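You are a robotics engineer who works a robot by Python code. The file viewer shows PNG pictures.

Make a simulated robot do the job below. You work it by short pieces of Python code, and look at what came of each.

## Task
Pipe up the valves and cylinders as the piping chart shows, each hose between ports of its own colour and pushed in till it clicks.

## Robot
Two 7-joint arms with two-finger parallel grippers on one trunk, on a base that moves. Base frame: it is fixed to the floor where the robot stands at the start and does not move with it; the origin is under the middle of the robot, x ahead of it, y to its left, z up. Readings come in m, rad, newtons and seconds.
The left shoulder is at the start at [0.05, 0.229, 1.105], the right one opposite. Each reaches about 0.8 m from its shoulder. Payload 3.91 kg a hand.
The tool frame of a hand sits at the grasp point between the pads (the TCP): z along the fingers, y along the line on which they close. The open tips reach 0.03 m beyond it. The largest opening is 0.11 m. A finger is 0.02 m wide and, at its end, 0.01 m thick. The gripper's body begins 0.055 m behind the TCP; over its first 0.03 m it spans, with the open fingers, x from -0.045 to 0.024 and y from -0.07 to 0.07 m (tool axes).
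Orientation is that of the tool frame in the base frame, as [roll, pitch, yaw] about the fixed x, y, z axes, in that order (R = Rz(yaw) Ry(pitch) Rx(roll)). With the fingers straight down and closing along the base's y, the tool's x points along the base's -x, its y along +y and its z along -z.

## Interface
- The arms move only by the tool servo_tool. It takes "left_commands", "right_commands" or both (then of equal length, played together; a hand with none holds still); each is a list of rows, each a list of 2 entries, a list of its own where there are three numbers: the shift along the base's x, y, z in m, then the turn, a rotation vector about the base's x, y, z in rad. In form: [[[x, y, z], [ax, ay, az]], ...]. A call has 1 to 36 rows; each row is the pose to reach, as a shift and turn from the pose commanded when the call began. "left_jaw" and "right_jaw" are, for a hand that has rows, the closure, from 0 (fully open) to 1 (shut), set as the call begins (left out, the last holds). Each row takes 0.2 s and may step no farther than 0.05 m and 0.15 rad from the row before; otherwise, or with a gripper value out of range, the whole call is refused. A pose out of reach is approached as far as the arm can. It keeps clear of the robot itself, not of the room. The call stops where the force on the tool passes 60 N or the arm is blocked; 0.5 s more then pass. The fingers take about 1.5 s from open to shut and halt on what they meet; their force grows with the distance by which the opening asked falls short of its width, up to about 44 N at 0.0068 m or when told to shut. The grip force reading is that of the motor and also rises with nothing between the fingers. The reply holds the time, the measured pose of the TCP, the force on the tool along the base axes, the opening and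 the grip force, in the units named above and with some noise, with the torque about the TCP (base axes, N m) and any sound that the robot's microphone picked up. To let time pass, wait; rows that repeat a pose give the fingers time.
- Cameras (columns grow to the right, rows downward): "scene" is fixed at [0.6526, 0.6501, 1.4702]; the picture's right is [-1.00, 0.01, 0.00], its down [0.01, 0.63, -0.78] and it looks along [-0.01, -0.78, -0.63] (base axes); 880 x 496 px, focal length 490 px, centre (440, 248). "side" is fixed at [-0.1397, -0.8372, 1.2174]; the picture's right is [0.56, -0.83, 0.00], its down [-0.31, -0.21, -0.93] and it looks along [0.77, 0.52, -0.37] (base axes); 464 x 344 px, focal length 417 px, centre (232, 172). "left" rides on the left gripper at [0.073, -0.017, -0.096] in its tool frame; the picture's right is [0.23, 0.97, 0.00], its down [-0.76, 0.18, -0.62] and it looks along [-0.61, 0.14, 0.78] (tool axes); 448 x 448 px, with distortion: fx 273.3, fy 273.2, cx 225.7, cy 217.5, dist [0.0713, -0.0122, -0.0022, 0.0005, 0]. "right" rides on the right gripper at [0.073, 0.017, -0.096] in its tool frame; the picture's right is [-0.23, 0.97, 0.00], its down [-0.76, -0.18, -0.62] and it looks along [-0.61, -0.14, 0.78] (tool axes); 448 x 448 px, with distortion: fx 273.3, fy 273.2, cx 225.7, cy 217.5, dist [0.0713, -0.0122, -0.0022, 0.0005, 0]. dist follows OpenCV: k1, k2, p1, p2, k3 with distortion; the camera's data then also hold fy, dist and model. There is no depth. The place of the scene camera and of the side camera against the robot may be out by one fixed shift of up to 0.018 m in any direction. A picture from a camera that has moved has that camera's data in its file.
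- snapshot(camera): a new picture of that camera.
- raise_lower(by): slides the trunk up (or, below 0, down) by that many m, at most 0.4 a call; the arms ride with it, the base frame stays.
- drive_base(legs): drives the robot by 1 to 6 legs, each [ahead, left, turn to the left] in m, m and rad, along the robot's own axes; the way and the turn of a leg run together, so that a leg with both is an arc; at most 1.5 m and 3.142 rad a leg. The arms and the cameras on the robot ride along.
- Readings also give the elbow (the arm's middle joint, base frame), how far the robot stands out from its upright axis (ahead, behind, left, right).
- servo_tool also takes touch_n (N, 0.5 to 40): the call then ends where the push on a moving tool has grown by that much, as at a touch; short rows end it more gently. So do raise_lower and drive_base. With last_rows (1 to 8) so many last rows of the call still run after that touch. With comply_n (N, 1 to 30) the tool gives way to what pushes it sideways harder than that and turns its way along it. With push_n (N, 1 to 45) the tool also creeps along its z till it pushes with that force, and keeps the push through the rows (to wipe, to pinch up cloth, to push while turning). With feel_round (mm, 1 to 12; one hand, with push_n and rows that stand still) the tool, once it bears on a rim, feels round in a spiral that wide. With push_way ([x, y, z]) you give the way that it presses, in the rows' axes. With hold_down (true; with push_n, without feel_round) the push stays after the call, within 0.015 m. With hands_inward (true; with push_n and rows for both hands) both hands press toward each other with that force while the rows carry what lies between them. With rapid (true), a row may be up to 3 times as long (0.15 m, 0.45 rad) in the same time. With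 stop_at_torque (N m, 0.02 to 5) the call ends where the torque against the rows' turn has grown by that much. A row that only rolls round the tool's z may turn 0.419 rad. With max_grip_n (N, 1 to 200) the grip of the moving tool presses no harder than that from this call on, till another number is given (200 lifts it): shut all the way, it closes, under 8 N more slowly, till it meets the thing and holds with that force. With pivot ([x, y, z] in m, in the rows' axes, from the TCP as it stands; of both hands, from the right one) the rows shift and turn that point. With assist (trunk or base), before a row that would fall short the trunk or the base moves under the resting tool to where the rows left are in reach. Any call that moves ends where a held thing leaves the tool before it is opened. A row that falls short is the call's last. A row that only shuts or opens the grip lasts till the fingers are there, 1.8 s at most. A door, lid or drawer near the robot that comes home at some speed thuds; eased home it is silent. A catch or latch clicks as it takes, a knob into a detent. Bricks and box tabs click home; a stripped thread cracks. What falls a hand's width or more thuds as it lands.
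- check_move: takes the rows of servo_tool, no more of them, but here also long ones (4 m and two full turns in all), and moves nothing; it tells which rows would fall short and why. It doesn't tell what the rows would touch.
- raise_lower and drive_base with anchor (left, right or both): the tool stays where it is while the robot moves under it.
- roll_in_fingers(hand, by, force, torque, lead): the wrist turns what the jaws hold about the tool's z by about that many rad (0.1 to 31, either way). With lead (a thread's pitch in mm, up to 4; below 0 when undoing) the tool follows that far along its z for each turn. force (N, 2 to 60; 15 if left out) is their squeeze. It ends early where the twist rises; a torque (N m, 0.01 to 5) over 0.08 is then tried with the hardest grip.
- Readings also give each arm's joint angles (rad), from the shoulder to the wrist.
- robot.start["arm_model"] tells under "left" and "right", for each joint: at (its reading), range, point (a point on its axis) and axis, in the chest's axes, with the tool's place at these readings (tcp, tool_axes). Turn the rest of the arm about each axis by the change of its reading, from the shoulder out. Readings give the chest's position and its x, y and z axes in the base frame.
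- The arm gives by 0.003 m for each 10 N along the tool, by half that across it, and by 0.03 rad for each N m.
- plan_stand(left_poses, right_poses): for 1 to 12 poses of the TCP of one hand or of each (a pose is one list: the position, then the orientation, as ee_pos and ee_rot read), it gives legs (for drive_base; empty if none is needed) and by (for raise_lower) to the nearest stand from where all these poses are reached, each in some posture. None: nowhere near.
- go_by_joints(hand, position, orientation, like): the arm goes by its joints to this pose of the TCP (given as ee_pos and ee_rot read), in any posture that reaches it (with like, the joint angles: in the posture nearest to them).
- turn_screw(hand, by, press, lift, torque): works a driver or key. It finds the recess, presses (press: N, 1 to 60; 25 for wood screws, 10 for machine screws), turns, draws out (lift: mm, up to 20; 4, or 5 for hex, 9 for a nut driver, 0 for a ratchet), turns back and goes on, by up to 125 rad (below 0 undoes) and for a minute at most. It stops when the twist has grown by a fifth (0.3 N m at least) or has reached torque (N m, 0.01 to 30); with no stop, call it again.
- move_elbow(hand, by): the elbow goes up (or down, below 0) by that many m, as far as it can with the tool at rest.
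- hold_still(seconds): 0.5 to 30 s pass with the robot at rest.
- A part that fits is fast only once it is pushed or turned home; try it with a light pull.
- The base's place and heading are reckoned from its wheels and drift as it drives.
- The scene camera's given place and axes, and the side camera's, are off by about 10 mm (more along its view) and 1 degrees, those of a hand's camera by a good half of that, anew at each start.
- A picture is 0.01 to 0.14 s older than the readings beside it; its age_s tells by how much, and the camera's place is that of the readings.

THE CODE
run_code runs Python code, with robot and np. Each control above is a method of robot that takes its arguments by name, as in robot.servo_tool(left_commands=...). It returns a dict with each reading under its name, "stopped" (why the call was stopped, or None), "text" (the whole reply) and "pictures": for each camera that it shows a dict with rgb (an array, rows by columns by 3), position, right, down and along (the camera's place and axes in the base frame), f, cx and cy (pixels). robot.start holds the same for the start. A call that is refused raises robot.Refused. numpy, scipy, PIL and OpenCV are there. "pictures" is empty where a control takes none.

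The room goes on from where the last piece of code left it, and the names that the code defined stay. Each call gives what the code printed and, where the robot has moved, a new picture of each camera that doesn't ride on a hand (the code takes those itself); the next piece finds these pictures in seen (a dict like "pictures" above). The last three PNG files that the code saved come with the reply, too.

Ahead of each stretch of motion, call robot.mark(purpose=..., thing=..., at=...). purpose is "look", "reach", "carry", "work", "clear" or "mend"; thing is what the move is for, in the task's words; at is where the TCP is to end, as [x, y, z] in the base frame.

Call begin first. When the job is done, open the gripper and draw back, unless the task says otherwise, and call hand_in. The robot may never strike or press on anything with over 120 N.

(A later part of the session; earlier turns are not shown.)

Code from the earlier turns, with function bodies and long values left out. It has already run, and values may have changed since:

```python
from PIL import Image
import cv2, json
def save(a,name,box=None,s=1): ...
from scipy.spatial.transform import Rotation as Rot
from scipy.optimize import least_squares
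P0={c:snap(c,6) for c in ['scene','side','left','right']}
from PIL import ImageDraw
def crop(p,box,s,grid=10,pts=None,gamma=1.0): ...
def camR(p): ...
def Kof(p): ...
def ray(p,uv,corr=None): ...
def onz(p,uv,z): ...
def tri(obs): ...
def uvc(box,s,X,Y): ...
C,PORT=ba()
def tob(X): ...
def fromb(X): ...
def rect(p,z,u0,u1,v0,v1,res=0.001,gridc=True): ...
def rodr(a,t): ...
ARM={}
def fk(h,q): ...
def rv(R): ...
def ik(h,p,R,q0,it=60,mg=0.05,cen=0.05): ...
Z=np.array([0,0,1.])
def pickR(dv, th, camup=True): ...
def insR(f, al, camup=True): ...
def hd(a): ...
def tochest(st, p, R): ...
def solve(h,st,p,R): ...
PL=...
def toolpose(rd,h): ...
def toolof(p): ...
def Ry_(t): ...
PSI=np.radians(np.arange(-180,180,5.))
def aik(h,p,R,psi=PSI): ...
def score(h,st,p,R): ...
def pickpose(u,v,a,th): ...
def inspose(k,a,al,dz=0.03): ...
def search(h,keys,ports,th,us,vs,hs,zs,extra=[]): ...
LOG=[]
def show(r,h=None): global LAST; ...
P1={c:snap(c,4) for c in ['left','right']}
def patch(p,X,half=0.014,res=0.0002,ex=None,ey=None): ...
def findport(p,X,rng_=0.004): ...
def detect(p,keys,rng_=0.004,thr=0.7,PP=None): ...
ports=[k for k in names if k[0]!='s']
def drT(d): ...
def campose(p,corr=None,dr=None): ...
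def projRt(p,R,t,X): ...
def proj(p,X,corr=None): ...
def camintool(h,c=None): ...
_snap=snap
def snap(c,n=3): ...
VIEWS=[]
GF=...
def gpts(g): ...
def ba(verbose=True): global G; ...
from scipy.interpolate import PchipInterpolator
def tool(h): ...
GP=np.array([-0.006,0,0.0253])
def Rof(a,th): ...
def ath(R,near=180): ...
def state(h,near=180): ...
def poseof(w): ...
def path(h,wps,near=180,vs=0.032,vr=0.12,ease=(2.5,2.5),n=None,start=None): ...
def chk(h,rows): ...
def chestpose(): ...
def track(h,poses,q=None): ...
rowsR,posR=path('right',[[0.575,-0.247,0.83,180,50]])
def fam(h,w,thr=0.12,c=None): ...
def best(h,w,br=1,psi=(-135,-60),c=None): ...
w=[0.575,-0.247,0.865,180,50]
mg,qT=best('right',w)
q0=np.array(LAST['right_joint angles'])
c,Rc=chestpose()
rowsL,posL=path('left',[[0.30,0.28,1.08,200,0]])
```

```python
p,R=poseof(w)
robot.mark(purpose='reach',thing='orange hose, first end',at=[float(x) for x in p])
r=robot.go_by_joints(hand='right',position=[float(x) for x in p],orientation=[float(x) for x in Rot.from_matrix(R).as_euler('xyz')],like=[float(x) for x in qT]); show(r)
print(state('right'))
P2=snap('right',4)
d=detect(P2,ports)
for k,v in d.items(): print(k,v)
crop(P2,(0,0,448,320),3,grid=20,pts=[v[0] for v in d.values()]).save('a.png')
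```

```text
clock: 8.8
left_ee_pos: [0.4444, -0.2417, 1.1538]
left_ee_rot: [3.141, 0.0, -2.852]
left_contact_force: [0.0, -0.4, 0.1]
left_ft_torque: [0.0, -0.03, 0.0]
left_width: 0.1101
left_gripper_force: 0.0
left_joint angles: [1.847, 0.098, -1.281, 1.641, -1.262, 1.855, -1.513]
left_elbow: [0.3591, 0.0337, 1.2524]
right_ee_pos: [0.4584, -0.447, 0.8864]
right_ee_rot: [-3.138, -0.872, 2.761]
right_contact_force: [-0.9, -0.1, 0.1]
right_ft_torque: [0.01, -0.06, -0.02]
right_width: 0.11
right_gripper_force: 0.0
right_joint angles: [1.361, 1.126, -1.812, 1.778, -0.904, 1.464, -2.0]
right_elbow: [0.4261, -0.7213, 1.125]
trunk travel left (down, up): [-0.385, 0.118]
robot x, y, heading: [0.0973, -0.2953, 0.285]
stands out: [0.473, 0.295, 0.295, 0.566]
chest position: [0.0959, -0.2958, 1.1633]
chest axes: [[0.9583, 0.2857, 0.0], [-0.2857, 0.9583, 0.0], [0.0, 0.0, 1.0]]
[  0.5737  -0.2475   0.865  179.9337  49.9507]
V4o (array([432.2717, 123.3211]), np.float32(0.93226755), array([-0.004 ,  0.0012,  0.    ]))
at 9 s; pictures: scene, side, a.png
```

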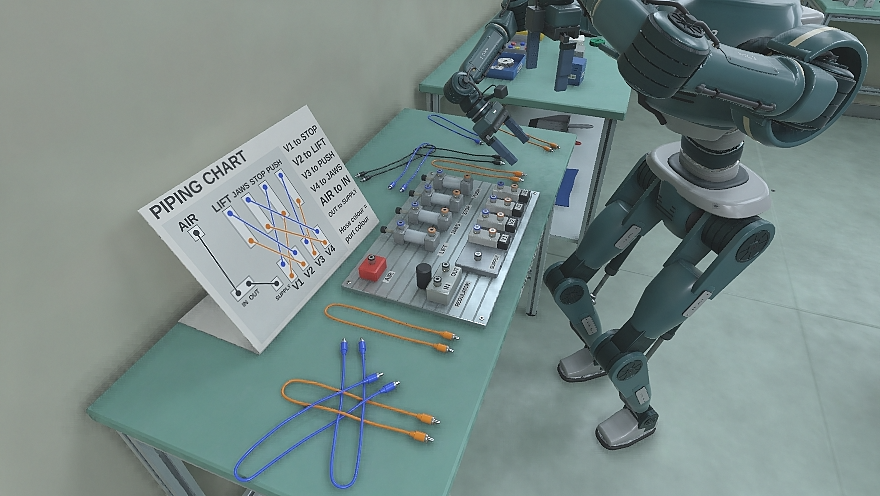

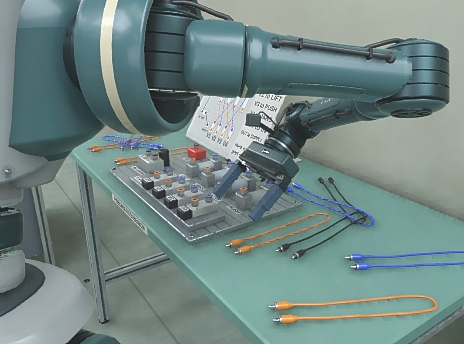

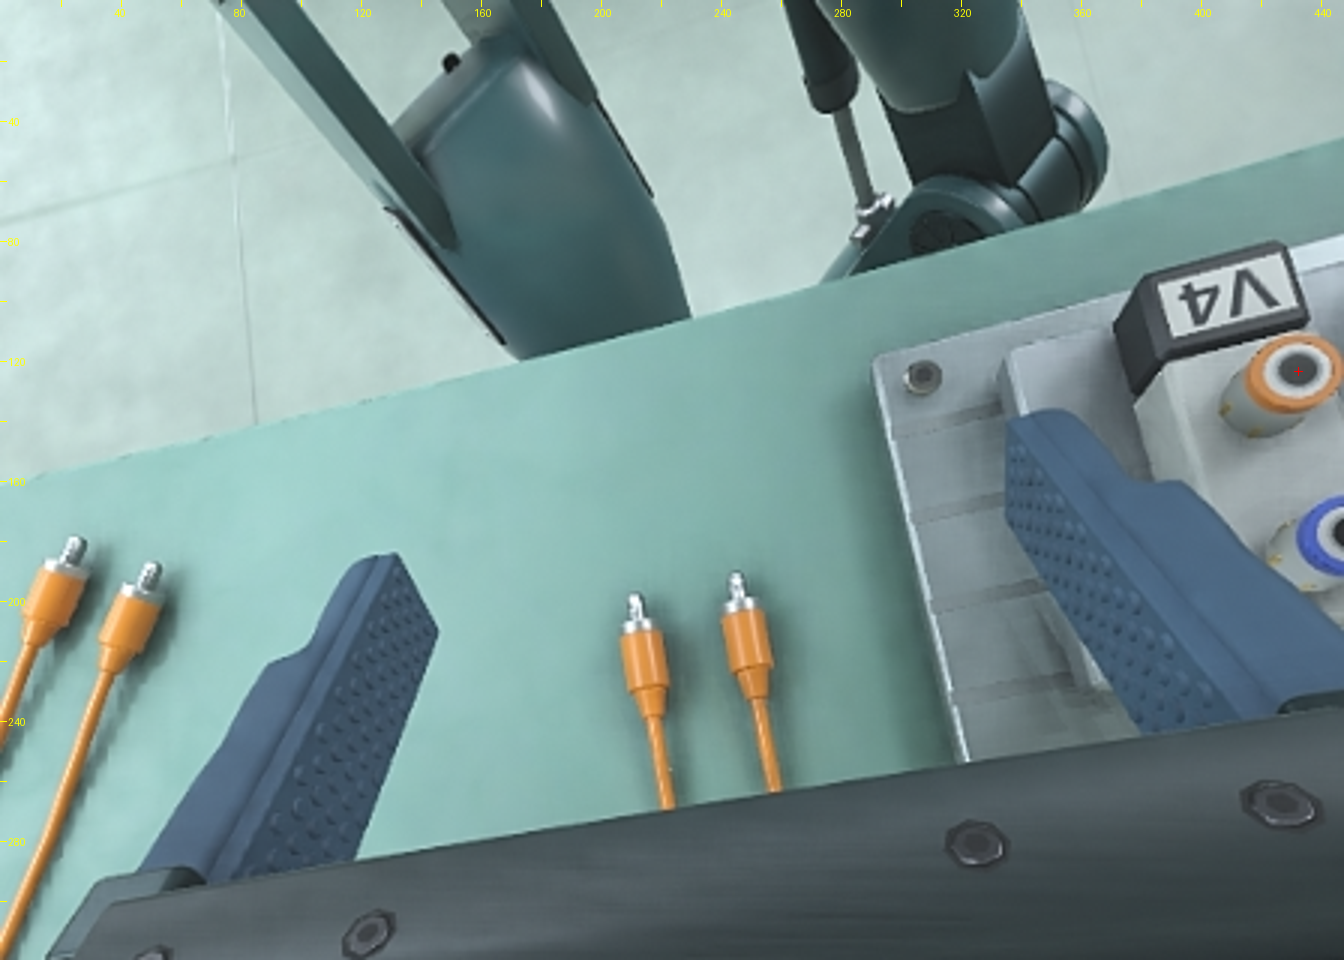

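```python
d=detect(P2,['V4o'],0.008); print(d)
VIEWS.append((P2,{'V4o':d['V4o'][0],'sFR':uvc((0,0),3,923,376)},0.35))
ba()
for k in ['V4o','V3o','PUSHo','sFR','AIR']: print(k,tob(PORT[k]))
for h in GF: print(h,camintool(h)[1])
ims=[]
for z in (0.786,):
  for p in (P2,P0['right'],P0['side'],P0['scene']):
    ims.append(rect(p,z,0.54,0.61,-0.30,-0.23,0.0001))
im=Image.new('RGB',(1400,1400))
for i,a in enumerate(ims): im.paste(a,(700*(i%2),700*(i//2)))
im.save('a.png')
```

```text
{'V4o': (array([432.172 , 123.0131]), np.float32(0.9424009), array([-0.0042,  0.0012,  0.    ]))}
scene 0 23 rms 0.12 [ 0.0107 -0.021  -0.0041 -0.0033  0.0041 -0.0033]
side 0 23 rms 0.19 [ 0.0101 -0.0085  0.0075 -0.0033  0.0019 -0.0015]
left 0 9 rms 0.08 [-0.4201  0.1424 -0.1331 -0.1118 -0.1887  0.0469]
left 1 19 rms 0.04 [ 0.8123  0.0171  0.0672  0.0959  0.4526 -0.1196]
right 0 8 rms 0.07 [ 0.251  -0.3853  0.0234  0.1192  0.1783  0.1302]
right 1 7 rms 0.04 [-0.1899  0.308   0.1094 -0.2164 -0.0944 -0.0261]
right 1 2 rms 0.23 [-0.1651 -0.0779  0.0391  0.0884 -0.1885 -0.0239]
left grip [ 0.1  0.1 -0.1  0.3 -0.  -0.3 -0.1 -0.  -0.1  0.1 -0.1 -0.2  0.2  0.1  0.2 -0.2]
right grip [-0.1 -0.2 -0.1 -0.1  0.1  0.5  0.  -0.3  0.1  0.1  0.2  0.  -0.1  0.  -0.1 -0.1]
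cost 25.8 306 G [ 0.0096  0.027   0.0551  0.0228 -0.0662  0.0453  0.0248] DR {0: array([-0.003 , -0.0019,  0.0072]), 1: array([0., 0., 0.])}
scene [-0.0046 -0.0042  0.0097  0.006   0.0114 -0.0017]
side [ 0.0056 -0.0035  0.0002 -0.0063  0.0033 -0.0016]
left [-0.0072  0.0109 -0.0036 -0.0006 -0.0001 -0.0036]
right [-0.0018  0.0016  0.004  -0.0049  0.002  -0.0088]
V4o [ 0.5523 -0.1304  0.842 ]
V3o [ 0.5519 -0.0684  0.842 ]
PUSHo [ 0.6729 -0.1377  0.84  ]
sFR [ 0.5113 -0.1874  0.7959]
AIR [0.7519 0.2151 0.8361]
left [ 0.0739 -0.0184 -0.0984]
right [ 0.077   0.0143 -0.106 ]
at 9 s; pictures: a.png
```

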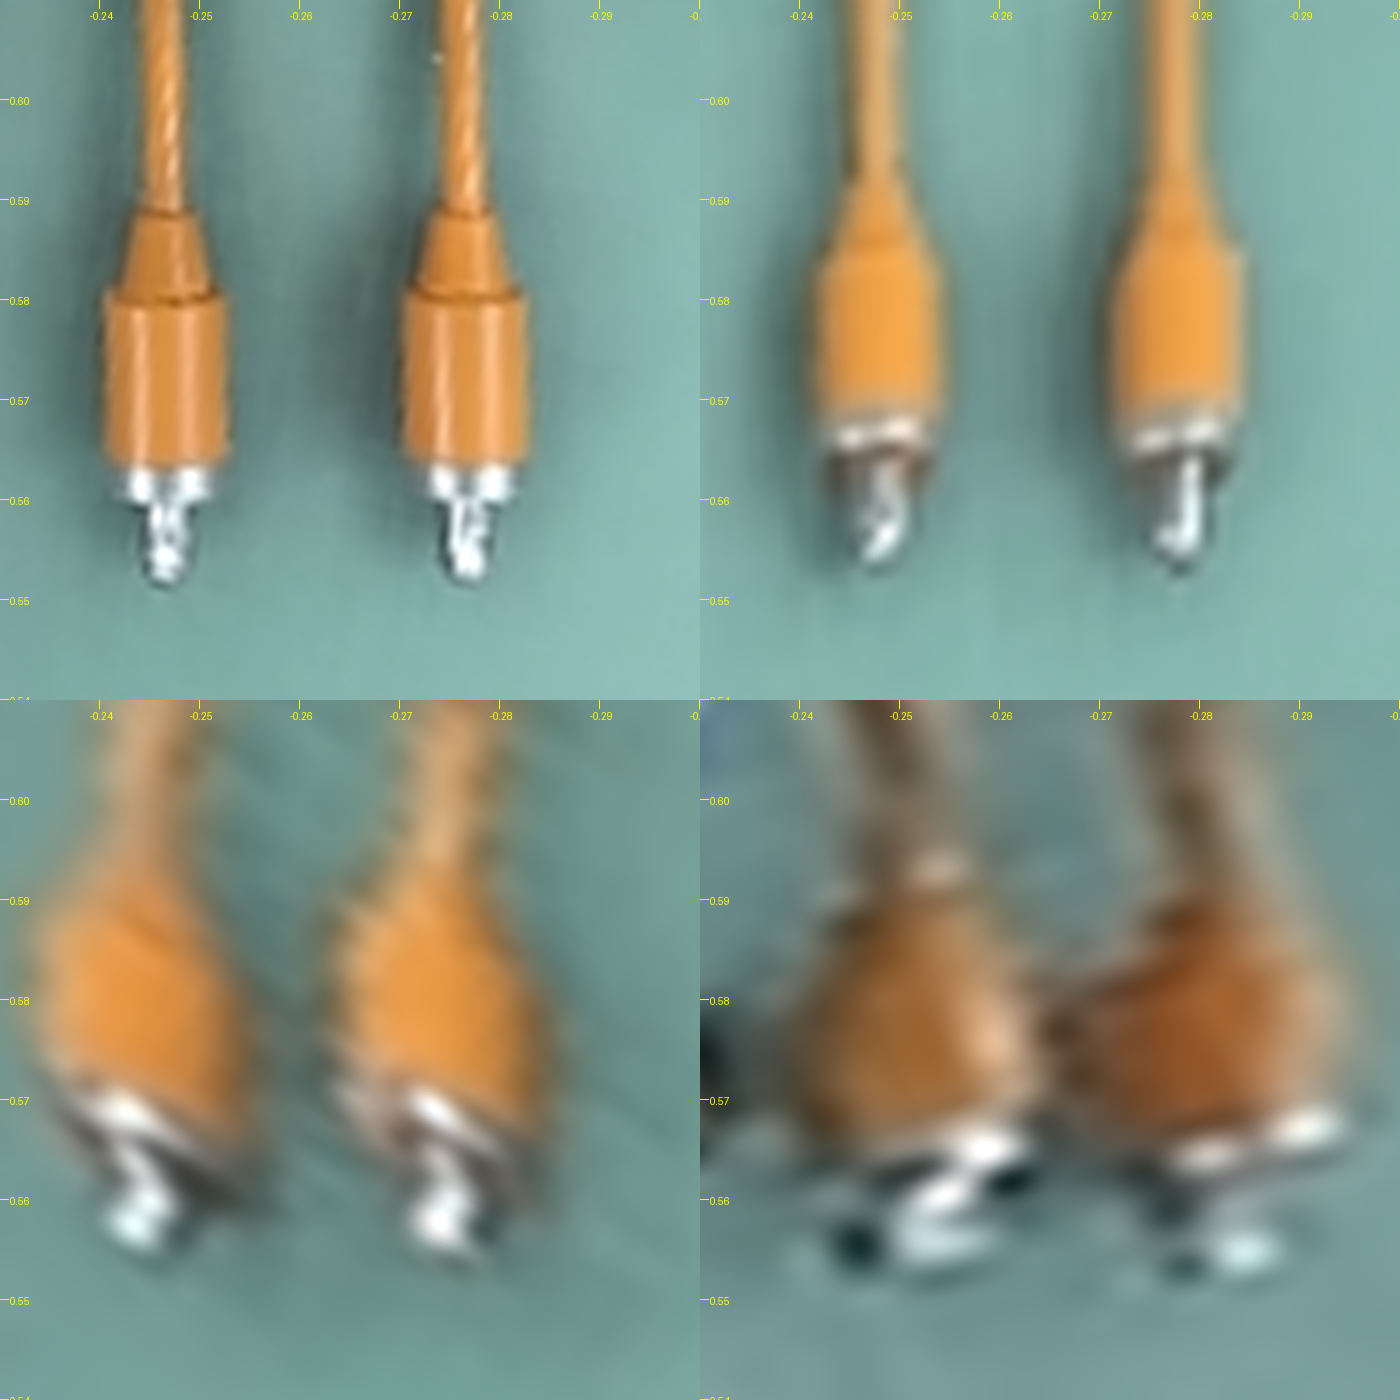

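```python
# plug profile along its direction s (origin: middle of the coloured body): (s0,s1,r0,r1,coloured)
PROF=[(-0.008,0.008,0.006,0.006,1),(-0.016,-0.008,0.0028,0.0045,1),(-0.021,-0.016,0.002,0.002,1),(0.008,0.011,0.0054,0.0054,0),(0.011,0.021,0.0022,0.0022,0)]
def rim(c,d,s,r,n=28):
    e=np.cross(d,[0.3,0.5,0.81]); e/=np.linalg.norm(e); f=np.cross(d,e); t=np.linspace(0,2*np.pi,n,endpoint=False)
    return c+s*d+r*(np.cos(t)[:,None]*e+np.sin(t)[:,None]*f)
def hulls(p,c,d,Rt=None):
    R,t=campose(p) if Rt is None else Rt; out=[]
    for s0,s1,r0,r1,col in PROF:
        uv=projRt(p,R,t,np.vstack([rim(c,d,s0,r0),rim(c,d,s1,r1)])); out.append((cv2.convexHull(uv.astype(np.float32))[:,0],col,(s0+s1)/2))
    sc=(t-c)@d; out.sort(key=lambda o:-abs(o[2]-sc)); return out
def rend(p,c,d,box,ss=4,Rt=None):
    im=np.zeros(((box[3]-box[1])*ss,(box[2]-box[0])*ss),np.uint8)
    for h_,col,_ in hulls(p,c,d,Rt):
        cv2.fillConvexPoly(im,np.round((((h_-box[:2])+.5)*ss-.5)*16).astype(np.int32),255*col,cv2.LINE_AA,4)
    return cv2.GaussianBlur(cv2.resize(im.astype(np.float32)/255,None,fx=1/ss,fy=1/ss,interpolation=cv2.INTER_AREA),(0,0),0.8)
def cmask(rgb,col):
    r,g,b=[rgb[...,i].astype(np.float32) for i in range(3)]; s=r+g+b+30
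    if col=='o': return np.clip(((r-b)/s+0.03)/0.22,0,1)
    if col=='b': return np.clip(((b-g)/s-0.03)/0.13,0,1)
    m=np.median(g[g>r+15]) if (g>r+15).any() else 170
    return np.clip((0.70*m-g)/(0.25*m),0,1)*np.clip((0.07-np.abs(b-r)/s)/0.03,0,1) if col=='k' else None
from scipy.optimize import minimize
def fitplug(views,col,f,x0,steps,coarse=None):
    """f(x)->(centre,direction)"""
    V=[]
    for p in views:
        c,d=f(np.array(x0,float)); Rt=campose(p); uv=projRt(p,*Rt,c)[0]; k=p['f']/np.linalg.norm(c-Rt[1]); m=int(k*(0.03+(coarse or 0)))+3
        H,W=p['rgb'].shape[:2]; box=np.array([max(0,int(uv[0])-m),max(0,int(uv[1])-m),min(W,int(uv[0])+m),min(H,int(uv[1])+m)])
        V.append((p,box,cmask(p['rgb'][box[1]:box[3],box[0]:box[2]],col),Rt,k))
    def cost(x):
        c,d=f(x); e=0
        for p,box,M,Rt,k in V:
            I=rend(p,c,d,box,Rt=Rt); e+=(I*(I-2*M)).sum()/(k*k*2.8e-4)
        return e/len(V)
    x0=np.array(x0,float); st=np.array(steps,float)
    if coarse:
        g=np.arange(-coarse,coarse+1e-9,0.003); x0=min((x0+np.r_[a,b,np.zeros(len(x0)-2)] for a in g for b in g),key=cost)
    for sc in (1,0.3):
        s=minimize(cost,x0,method='Nelder-Mead',options=dict(initial_simplex=np.vstack([x0,x0+np.diag(st*sc)]),xatol=1e9,fatol=1e-4,maxfev=250)); x0=s.x
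    return x0,-s.fun
def overlay(p,c,d,half=0.035,size=600,extra=[]):
    Rt=campose(p); uv=proj(p,c)[0]; m=int(p['f']/np.linalg.norm(c-Rt[1])*half); box=(int(uv[0])-m,int(uv[1])-m,int(uv[0])+m,int(uv[1])+m); s=size/(2*m)
    im=crop(p,box,s,grid=10,pts=proj(p,np.array(extra)) if len(extra) else None,gamma=0.8); dr=ImageDraw.Draw(im)
    for h_,col,_ in hulls(p,c,d):
        q=[tuple((x-box[:2]+.5)*s) for x in h_]; dr.line(q+q[:1],fill=(255,0,255))
    return im
def sheet(ims,name,cols=None):
    cols=cols or len(ims); w=max(i.width for i in ims); h=max(i.height for i in ims); S=Image.new('RGB',(w*cols,h*((len(ims)-1)//cols+1)))
    for i,a in enumerate(ims): S.paste(a,(w*(i%cols),h*(i//cols)))
    S.save(name)
f4=lambda x:(fromb(x[:3]),hd(x[3]))
for v in (-0.247,-0.277):
  for vs in ([P2,P0['right']],[P2,P0['side']],[P2,P0['right'],P0['side']]):
    x,sc=fitplug(vs,'o',f4,[0.573,v,0.79,180],[.002,.002,.002,3]); print(x,sc)
sheet([overlay(p,*f4(x),size=450) for p in (P2,P0['right'],P0['side'])],'a.png')
```

```text
[  0.5736  -0.2467   0.7888 180.7357] 0.9317122750623055
[  0.5738  -0.2464   0.7873 179.8396] 0.9231185065162357
[  0.5737  -0.2467   0.7876 179.8648] 0.8935588677836224
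[  0.5739  -0.2762   0.7885 180.71  ] 0.9476356810939623
[  0.5741  -0.276    0.7874 179.4459] 0.9346142063259533
[  0.574   -0.2763   0.7876 179.687 ] 0.9130422789520507
at 9 s; pictures: a.png
```

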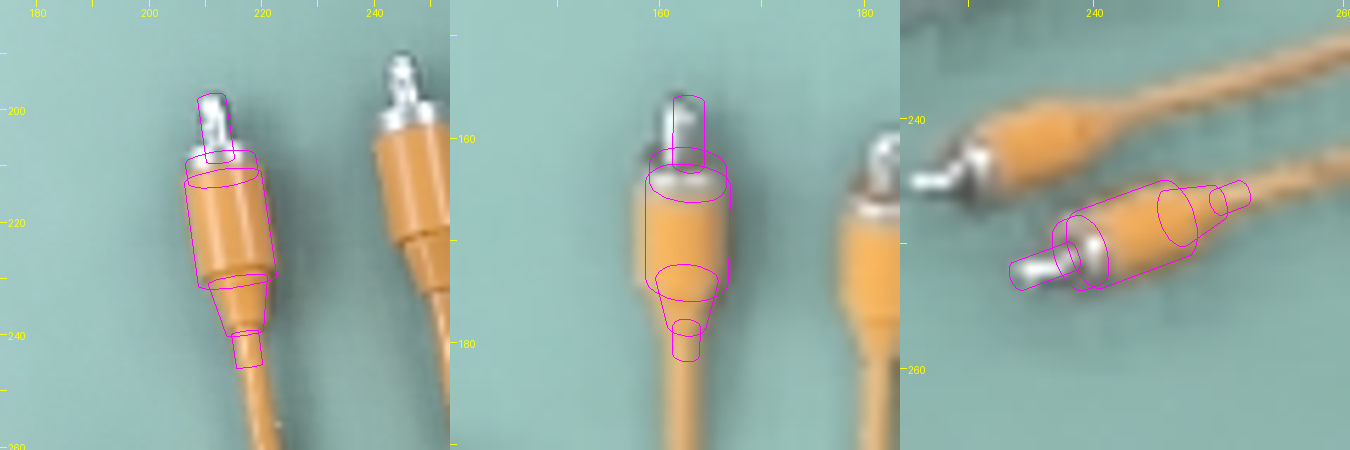

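```python
GP=np.array([-0.0052,0,0.0241]); ZP=0.788
def fl(x): return [float(a) for a in x]
def jaw(wd): return float(1-wd/0.11)
def mark(purpose,thing,w): robot.mark(purpose=purpose,thing=thing,at=fl(poseof(w)[0]))
def go(h,rows,j=None,**kw):
    a={h+'_commands':rows}
    if j is not None: a[h+'_jaw']=j
    a.update(kw); r=robot.servo_tool(**a); show(r,h); return r
w=[0.5737,-0.2467,ZP+0.02,180,50]
rowsL,posL=path('left',[[0.30,0.28,1.08,200,0]],vs=0.04)
rowsR,_=path('right',[w],n=len(rowsL))
mark('reach','orange hose, first end',w)
r=go('right',rowsR,jaw(0.02),left_commands=rowsL)
print(state('right'))
P3=snap('right',3)
f3=lambda x:(fromb([x[0],x[1],ZP]),hd(x[2]))
x,sc=fitplug([P3],'o',f3,[0.5737,-0.2467,180],[.001,.001,3]); print(x,sc)
x4,sc=fitplug([P3,P2,P0['side']],'o',f4,[0.5737,-0.2467,ZP,180],[.001,.001,.002,3]); print(x4,sc)
sheet([overlay(P3,*f3(x)),crop(P3,(0,0,448,448),600/448,grid=20),crop(snap('left'),(0,0,448,448),600/448,grid=20)],'a.png')
```

```text
t 11.8 stop: None | b [ 0.5897 -0.2465  0.8276] F [0.1, 0.7, 0.5] w 0.0204 0.1 q [1.267, 1.044, -1.873, 1.662, -0.929, 1.368, -2.112]
    left joints allow a turn about the tool's z of : [0.175, -5.76]
    right joints allow a turn about the tool's z of : [5.236, -0.873]
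[  0.5724  -0.2463   0.8078 180.04    50.0979]
[  0.5735  -0.246  180.1833] 1.0013051782790452
[  0.5735  -0.2462   0.7873 180.0359] 0.9509135175356676
at 12 s; pictures: scene, side, a.png
```

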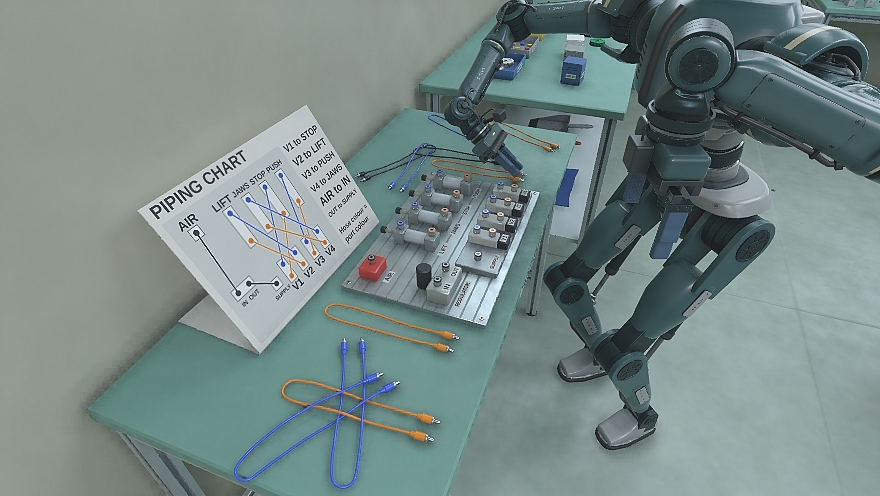

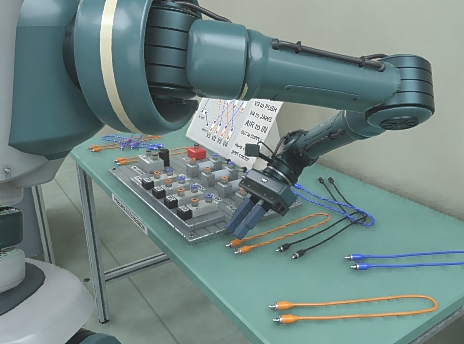

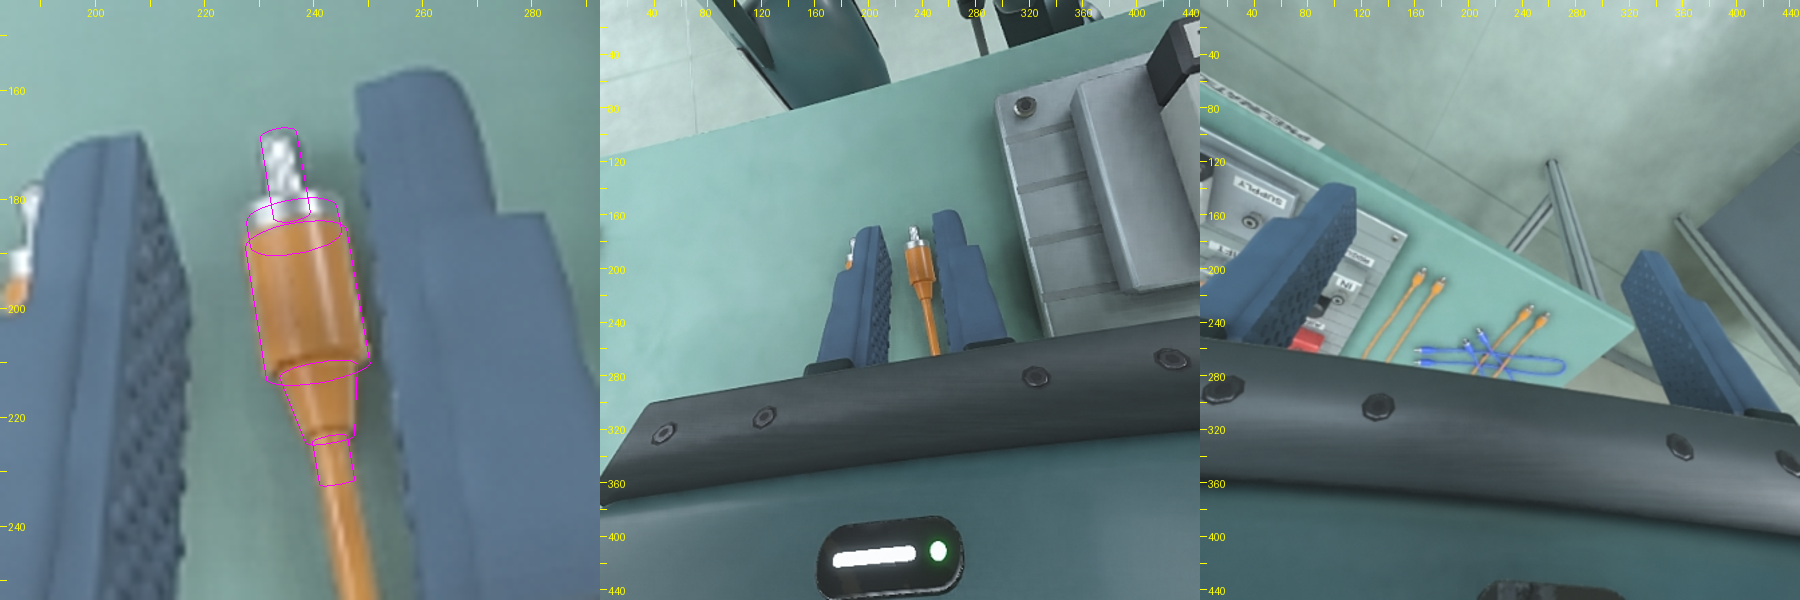

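```python
def lin(h,ws,start=None):
    p0,R0=tool(h) if start is None else start; rows=[]
    for w in ws:
        p,R=poseof(w); rows.append([fl(p-p0),fl(rv(R@R0.T))])
    return rows
w=np.array([0.5735,-0.2461,ZP,180.1,50])
up=lambda w,dz:np.array(w,float)+[0,0,dz,0,0]
mark('reach','orange hose, first end',w)
r=go('right',lin('right',[up(w,z) for z in (.015,.010,.005,.002,.001,0.0003,-.0004,-.0011,-.0018,-.0025,-.0032,-.004)]),touch_n=2.5)
print(r['text']); print(state('right'))
P4=snap('right',3)
x,sc=fitplug([P4],'o',f3,[0.5737,-0.2467,180],[.001,.001,3]); print(x,sc)
sheet([overlay(P4,*f3(x)),crop(snap('side'),(200,180,300,280),6)],'a.png')
```

```text
t 14.3 stop: stopped in row 10 (right hand): the force on the tool changed by as much as was asked; the commanded pose now lies on the row's line, as far along as the tool got | b [ 0.5912 -0.2454  0.8062] F [-1.0, -0.3, 1.2] w 0.0204 0.2 q [1.222, 1.011, -1.873, 1.606, -0.935, 1.349, -2.149]
    right joints allow a turn about the tool's z of : [5.411, -0.873]
    stopped in row 10 (right hand) : the force on the tool changed by as much as was asked; the commanded pose now lies on the row's line, as far along as the tool got
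clock: 14.3
left_ee_pos: [0.3764, 0.1511, 1.1018]
left_ee_rot: [-3.14, 0.003, 3.119]
left_contact_force: [-0.4, 0.1, 0.5]
left_ft_torque: [0.01, -0.03, -0.01]
left_width: 0.1101
left_gripper_force: 0.1
left_joint angles: [1.765, 1.241, -1.381, 1.899, -1.384, 1.897, -2.758]
left_elbow: [0.1087, 0.2473, 1.1903]
right_ee_pos: [0.46, -0.4451, 0.8062]
right_ee_rot: [-3.14, -0.874, 2.767]
right_contact_force: [-1.0, -0.3, 1.2]
right_ft_torque: [-0.02, 0.01, 0.01]
right_width: 0.0204
right_gripper_force: 0.2
right_joint angles: [1.222, 1.011, -1.873, 1.606, -0.935, 1.349, -2.149]
right_elbow: [0.4436, -0.6964, 1.0984]
right joints allow a turn about the tool's z of: [5.411, -0.873]
trunk travel left (down, up): [-0.385, 0.118]
robot x, y, heading: [0.0973, -0.2953, 0.285]
stands out: [0.471, 0.295, 0.58, 0.548]
chest position: [0.0963, -0.2968, 1.1651]
chest axes: [[0.9583, 0.2857, 0.0], [-0.2857, 0.9583, 0.0], [0.0, 0.0, 1.0]]
stopped in row 10 (right hand): the force on the tool changed by as much as was asked; the commanded pose now lies on the row's line, as far along as the tool got
[  0.5745  -0.247    0.7875 180.1054  50.1104]
[  0.5741  -0.2473 180.3569] 0.9772900897174613
at 14 s; pictures: scene, side, a.png
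```

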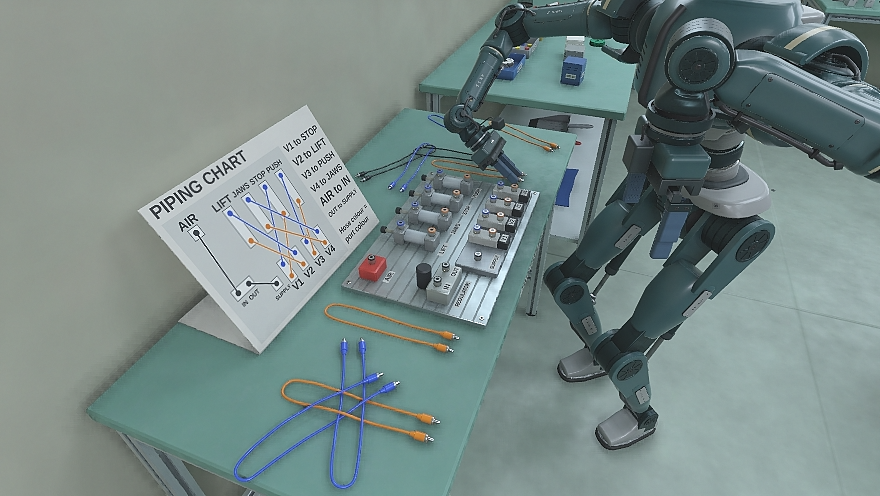

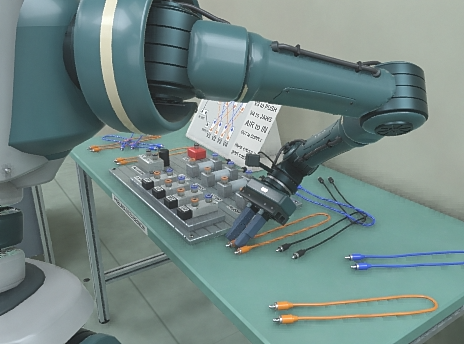

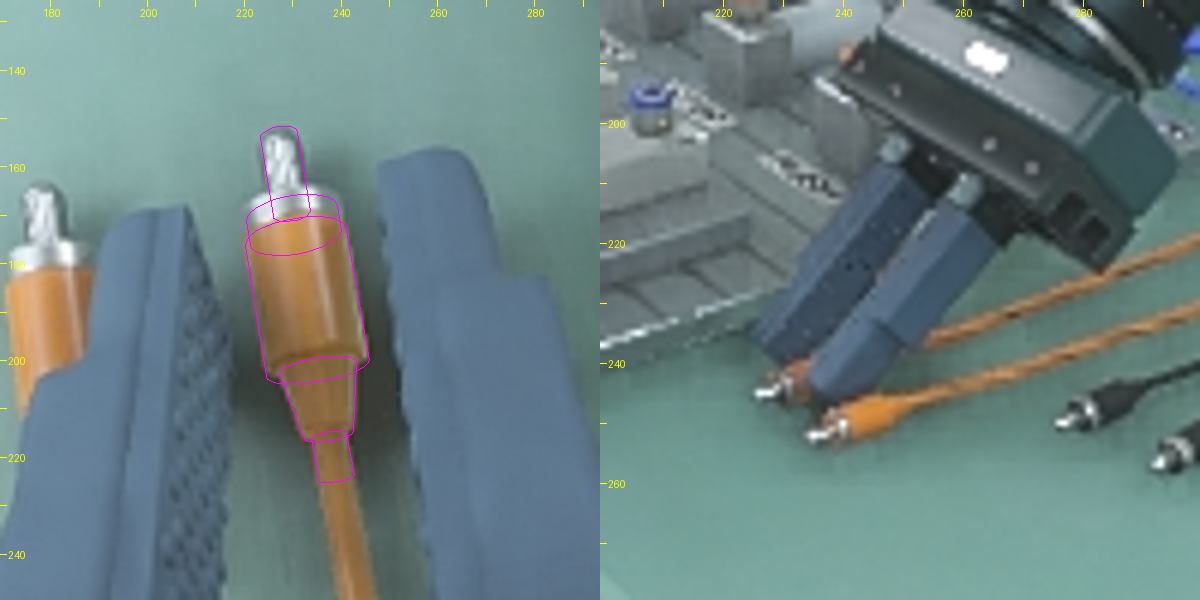

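```python
r=go('right',[[[0,0,0.0005],[0,0,0]]]*4,1.0)
P5=snap('right',3); print(state('right'))
def inhand(p,col,al=40,x0=None):
    pt,Rt=toolof(p)
    def f(x):
        d=np.array([np.sin(np.radians(x[2])),0,np.cos(np.radians(x[2]))]); n=np.array([d[2],0,-d[0]])
        return pt+Rt@(GP+x[0]*d+x[1]*n),Rt@d
    return f
f=inhand(P5,'o')
x,sc=fitplug([P5],'o',lambda x:f([x[0],0,40]),[0],[.001]); print(x,sc)
sheet([overlay(P5,*f([x[0],0,40])),crop(snap('side'),(200,180,300,280),6)],'a.png')
```

```text
t 15.4 stop: None | b [ 0.5912 -0.2454  0.8062] F [0.8, 0.6, 0.1] w 0.0103 43.7 q [1.222, 1.011, -1.873, 1.606, -0.935, 1.349, -2.149]
    left_mean force : [0.37, 0.02, 0.02]
    right_mean force : [0.09, 0.09, 0.06]
    right joints allow a turn about the tool's z of : [5.411, -0.873]
[  0.5745  -0.247    0.7875 180.1062  50.1039]
[0.001] 0.6049416459363026
at 15 s; pictures: scene, side, a.png
```

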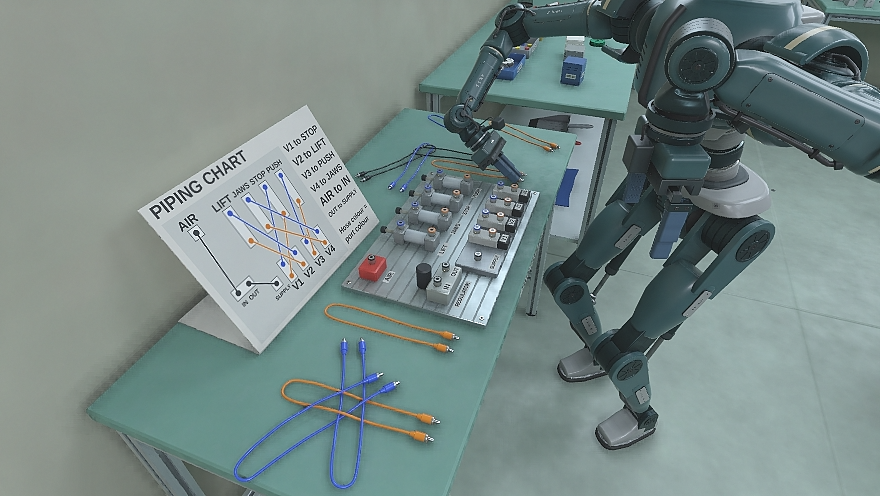

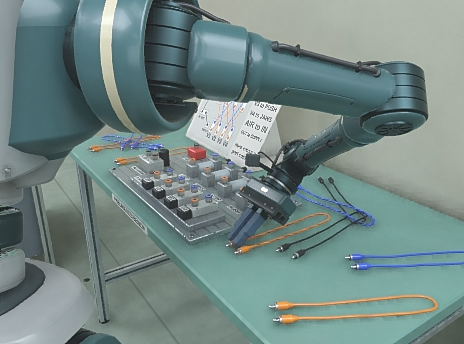

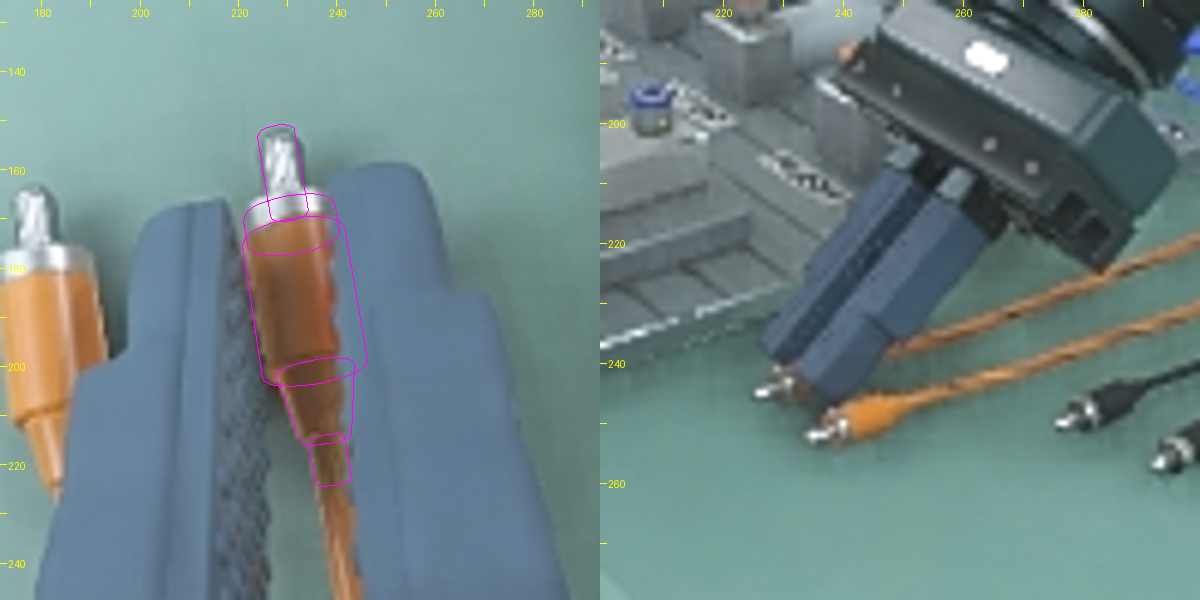

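```python
def portw(k,a,dz,th=-40): return np.r_[tob(PORT[k])+[0,0,dz],a,th]
wT=portw('V3o',190,0.034)
rows,poses=path('right',[[0.572,-0.242,0.83,180,45],[0.562,-0.17,0.905,185,5],up(wT,0.016),wT])
t=chk('right',rows); print(len(rows),t)
if t.startswith('every'):
    mark('carry','orange hose, first end, to V3',wT)
    r=go('right',rows)
    print(state('right'),wT)
    P6=snap('right',3); f=inhand(P6,'o')
    d=detect(P6,ports,0.006); print(d)
    sheet([overlay(P6,*f([0.001,0,40]),extra=[PORT['V3o']]),crop(P6,(0,0,448,448),600/448,grid=20,pts=proj(P6,np.array([PORT[k] for k in ports]))),crop(snap('side'),(130,130,250,250),5)],'a.png')
```

```text
17 every row is in reach
t 19.5 stop: None | b [ 0.5333 -0.0719  0.8908] F [-0.1, 0.3, 0.3] w 0.0103 43.9 q [1.607, 0.187, -2.079, 2.154, -2.232, 1.723, -0.576]
    right joints allow a turn about the tool's z of : [3.84, -2.793]
[  0.5537  -0.0687   0.8737 190.064  -40.3665] [  0.5519  -0.0684   0.876  190.     -40.    ]
{'PUSHo': (array([158.2376, 201.4916]), np.float32(0.8631551), array([-0.006 ,  0.0028,  0.    ])), 'JAWSo': (array([310.3271, 178.5901]), np.float32(0.9089759), array([-0.006 , -0.0008,  0.    ])), 'LIFTo': (array([387.8123, 166.3897]), np.float32(0.88433784), array([-0.006 , -0.0022,  0.    ])), 'V4b': (array([138.5112, 169.3569]), np.float32(0.9670993), array([-0.0048,  0.0026,  0.    ])), 'V4o': (array([119.1961, 146.7913]), np.float32(0.9450273), array([-0.0038,  0.0026,  0.    ])), 'V3o': (array([227.2406, 131.8675]), np.float32(0.97414917), array([-0.0038,  0.001 ,  0.    ])), 'V2b': (array([314.6913, 143.3362]), np.float32(0.9531068), array([-0.0048, -0.0004,  0.    ])), 'V2o': (array([334.1938, 115.1557]), np.float32(0.9641524), array([-0.004 , -0.0002,  0.    ])), 'V1b': (array([404.3878, 128.7846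]), np.float32(0.93352365), array([-0.0048, -0.002 ,  0.    ]))}
at 19 s; pictures: scene, side, a.png
```

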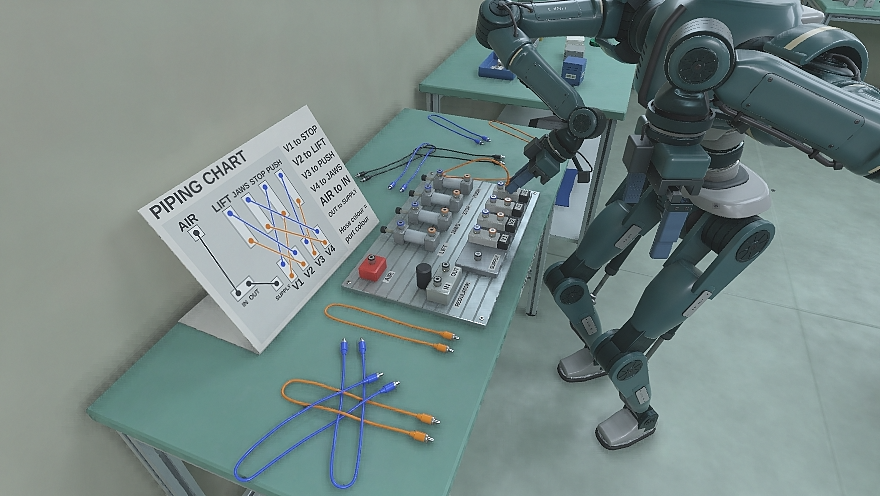

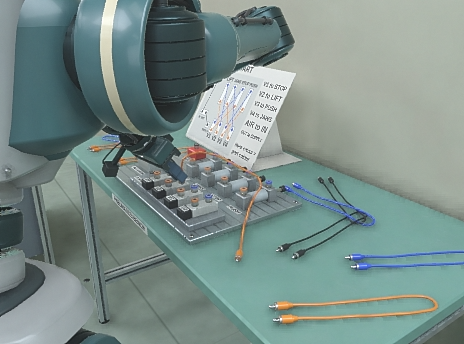

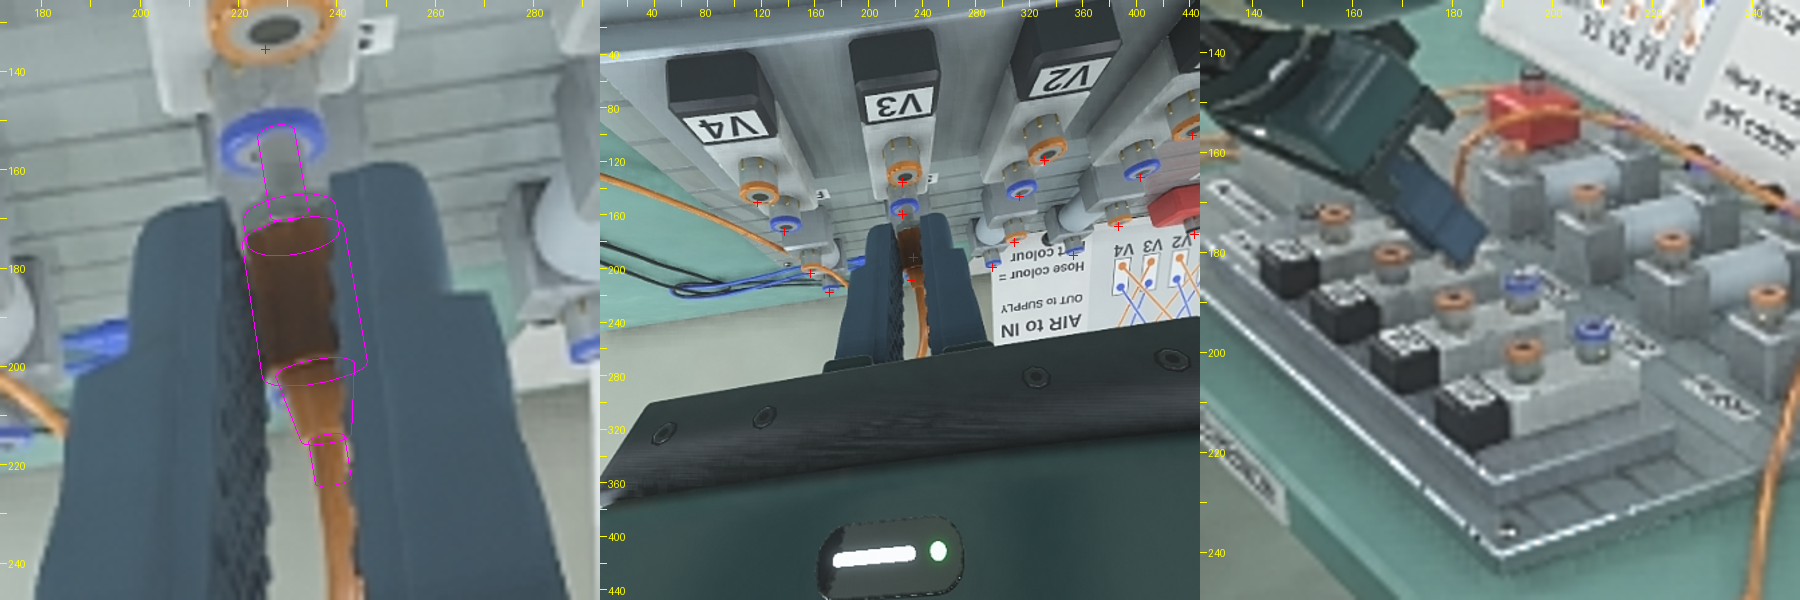

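```python
d=detect(P6,[k for k in ports if k not in('V3b','STOPo','STOPb','PUSHo')],0.011,0.85)
for k,v in d.items(): print(k,v)
VIEWS.append((P6,{k:v[0] for k,v in d.items()},0.3))
src=None
def pnp(p,d,sr=0.006,st=0.002,sg=0.3):
    R0,t0=campose(p); X=np.array([PORT[k] for k in d]); U=np.array([d[k][0] for k in d])
    sw=np.array([sg*(0.5 if False else 1) for k in d])[:,None]
    pt,_=toolof(p)
    def pose(x):
        dR=Rot.from_rotvec(x[:3]).as_matrix(); return dR@R0,dR@(t0-pt)+pt+x[3:]
    s=least_squares(lambda x:np.r_[((projRt(p,*pose(x),X)-U)/sw).ravel(),x[:3]/sr,x[3:]/st],np.zeros(6),loss='soft_l1',x_scale=1e-3)
    R,t=pose(s.x); Rc,tc=camintool(p['cam']); Rt=R@Rc.T
    cov=np.linalg.inv(s.jac.T@s.jac)
    return (t-Rt@tc,Rt),s.x,(projRt(p,R,t,X)-U),np.sqrt(np.diag(cov))
(pt,Rt),x,e,sd=pnp(P6,d); print(x,e.round(1).ravel(),sd)
print('plug',tob(pt+Rt@GP),ath(Rt),'port',tob(PORT['V3o']))
pe,Re=toolpose(LAST,'right'); print('by readings',tob(pe+Re@GP),ath(Re))
for L in LOG[-6:]: print(tob(L['right_ee_pos']),L['chest position'])
for p in (P2,P3,P4,P6): print(tob(toolof(p)[0]))
sheet([crop(P6,(90,90,448,230),4,pts=[v[0] for v in d.values()])],'a.png')
```

```text
JAWSo (array([310.4515, 178.4503]), np.float32(0.9209425), array([-0.0064, -0.0008,  0.    ]))
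LIFTb (array([355.265 , 188.3826]), np.float32(0.85279846), array([-0.008 , -0.0014,  0.    ]))
LIFTo (array([388.0557, 166.2294]), np.float32(0.9066455), array([-0.0064, -0.0022,  0.    ]))
V4b (array([138.5112, 169.3569]), np.float32(0.9670993), array([-0.0048,  0.0026,  0.    ]))
V4o (array([119.1961, 146.7913]), np.float32(0.9450273), array([-0.0038,  0.0026,  0.    ]))
V3o (array([227.2406, 131.8675]), np.float32(0.97414917), array([-0.0038,  0.001 ,  0.    ]))
V2b (array([314.6913, 143.3362]), np.float32(0.9531068), array([-0.0048, -0.0004,  0.    ]))
V2o (array([334.1938, 115.1557]), np.float32(0.9641524), array([-0.004 , -0.0002,  0.    ]))
V1b (array([404.3878, 128.7846]), np.float32(0.93352365), array([-0.0048, -0.002 ,  0.    ]))
[-0.0004  0.0005 -0.0021 -0.0001 -0.0013  0.0019] [ 0.2 -0.1 -0.6  0.1 -0.  -0.   0.1  0.1 -0.1 -0.   0.1 -0.1  0.   0.  -0.4  0.1  0.3 -0. ] [0.0018 0.0017 0.0016 0.0002 0.0002 0.0002]
plug [ 0.554  -0.07    0.8756] (np.float64(189.9448877387643), np.float64(-40.342751439612655)) port [ 0.5519 -0.0684  0.842 ]
by readings [ 0.5526 -0.0684  0.8758] (np.float64(190.19401829387692), np.float64(-40.336285462123904))
[ 0.6745 -0.3069  1.1114] [0.0961, -0.2959, 1.163]
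[ 0.5904 -0.2478  0.8864] [0.0959, -0.2958, 1.1633]
[ 0.5897 -0.2465  0.8276] [0.0964, -0.2968, 1.1651]
[ 0.5912 -0.2454  0.8062] [0.0963, -0.2968, 1.1651]
[ 0.5912 -0.2454  0.8062] [0.0964, -0.2968, 1.1651]
[ 0.5333 -0.0719  0.8908] [0.0964, -0.2969, 1.1647]
[ 0.5893 -0.2475  0.8859]
[ 0.5876 -0.2463  0.8272]
[ 0.5896 -0.247   0.8069]
[ 0.5344 -0.0721  0.8887]
at 19 s; pictures: a.png
```

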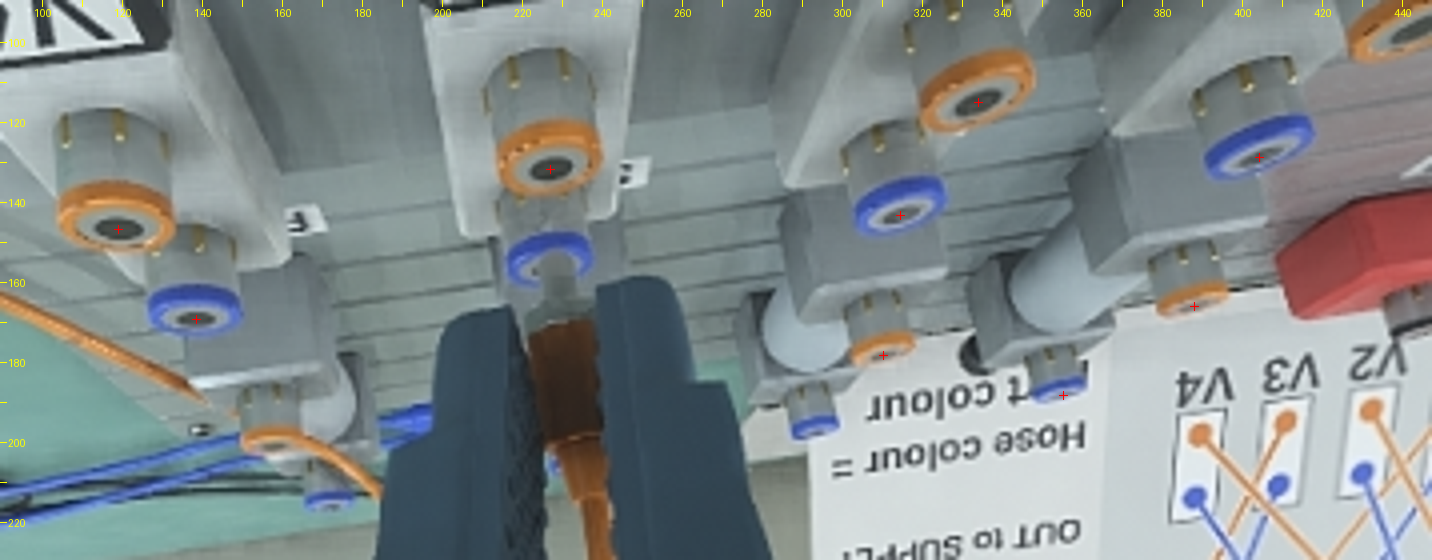

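```python
VIEWS[-1][1].pop('LIFTb'); d.pop('LIFTb')
(pt,Rt),x,e,sd=pnp(P6,d)
dT=np.array([np.sin(np.radians(40)),0,np.cos(np.radians(40))]); nT=np.array([dT[2],0,-dT[0]])
cT=GP+0.001*dT+0.0006*nT
c=pt+Rt@cT; print(tob(c))
dR=rv(Rof(190,-40)@Rt.T); R1=Rot.from_rotvec(dR).as_matrix()@Rt
def insrows(k,pt,Rt,R1,cT,zs):
    dR=rv(R1@Rt.T); return [[fl(PORT[k]+z*Z-R1@cT-pt),fl(dR)] for z in zs]
rows=insrows('V3o',pt,Rt,R1,cT,[0.029,0.025,0.023,0.021,0.019,0.017,0.015,0.013,0.011,0.0095]); print(np.array(rows)[[0,-1]])
mark('work','orange hose, first end, into V3',portw('V3o',190,0.012))
r=go('right',rows,touch_n=5)
def look(h,k,cT,keys,name='a.png'):
    p=snap(h,3); d=detect(p,keys,0.008,0.88); (pt,Rt),x,e,sd=pnp(p,d)
    print(list(d),'rms',np.sqrt((e**2).mean()).round(2),'plug-port mm',tob(pt+Rt@cT-PORT[k])*1000,ath(Rt))
    p_,R_=toolof(p)
    sheet([overlay(p,p_+R_@cT,R_@dT),crop(p,(0,0,448,448),600/448,grid=20,pts=[v[0] for v in d.values()])],name)
    return p,pt,Rt
P7,pt,Rt=look('right','V3o',cT,['V4o','V4b','V2o','V2b','V1b'])
```

```text
[ 0.5535 -0.0702  0.8746]
[[[-0.0008  0.0022 -0.0035]
  [-0.0002  0.0062 -0.0002]]

 [[-0.0008  0.0022 -0.023 ]
  [-0.0002  0.0062 -0.0002]]]
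t 21.4 stop: stopped in row 7 (right hand): the force on the tool changed by as much as was asked; the commanded pose now lies on the row's line, as far along as the tool got | b [ 0.532  -0.0687  0.8781] F [-1.8, -1.9, 0.0] w 0.0103 43.3 q [1.583, 0.173, -2.094, 2.124, -2.244, 1.703, -0.578]
    right joints allow a turn about the tool's z of : [3.84, -2.793]
    stopped in row 7 (right hand) : the force on the tool changed by as much as was asked; the commanded pose now lies on the row's line, as far along as the tool got
['V4o', 'V4b', 'V2o', 'V2b'] rms 0.08 plug-port mm [-0.7825  0.2258 19.6767] (np.float64(189.88380958533398), np.float64(-39.63553659254677))
at 21 s; pictures: scene, side, a.png
```

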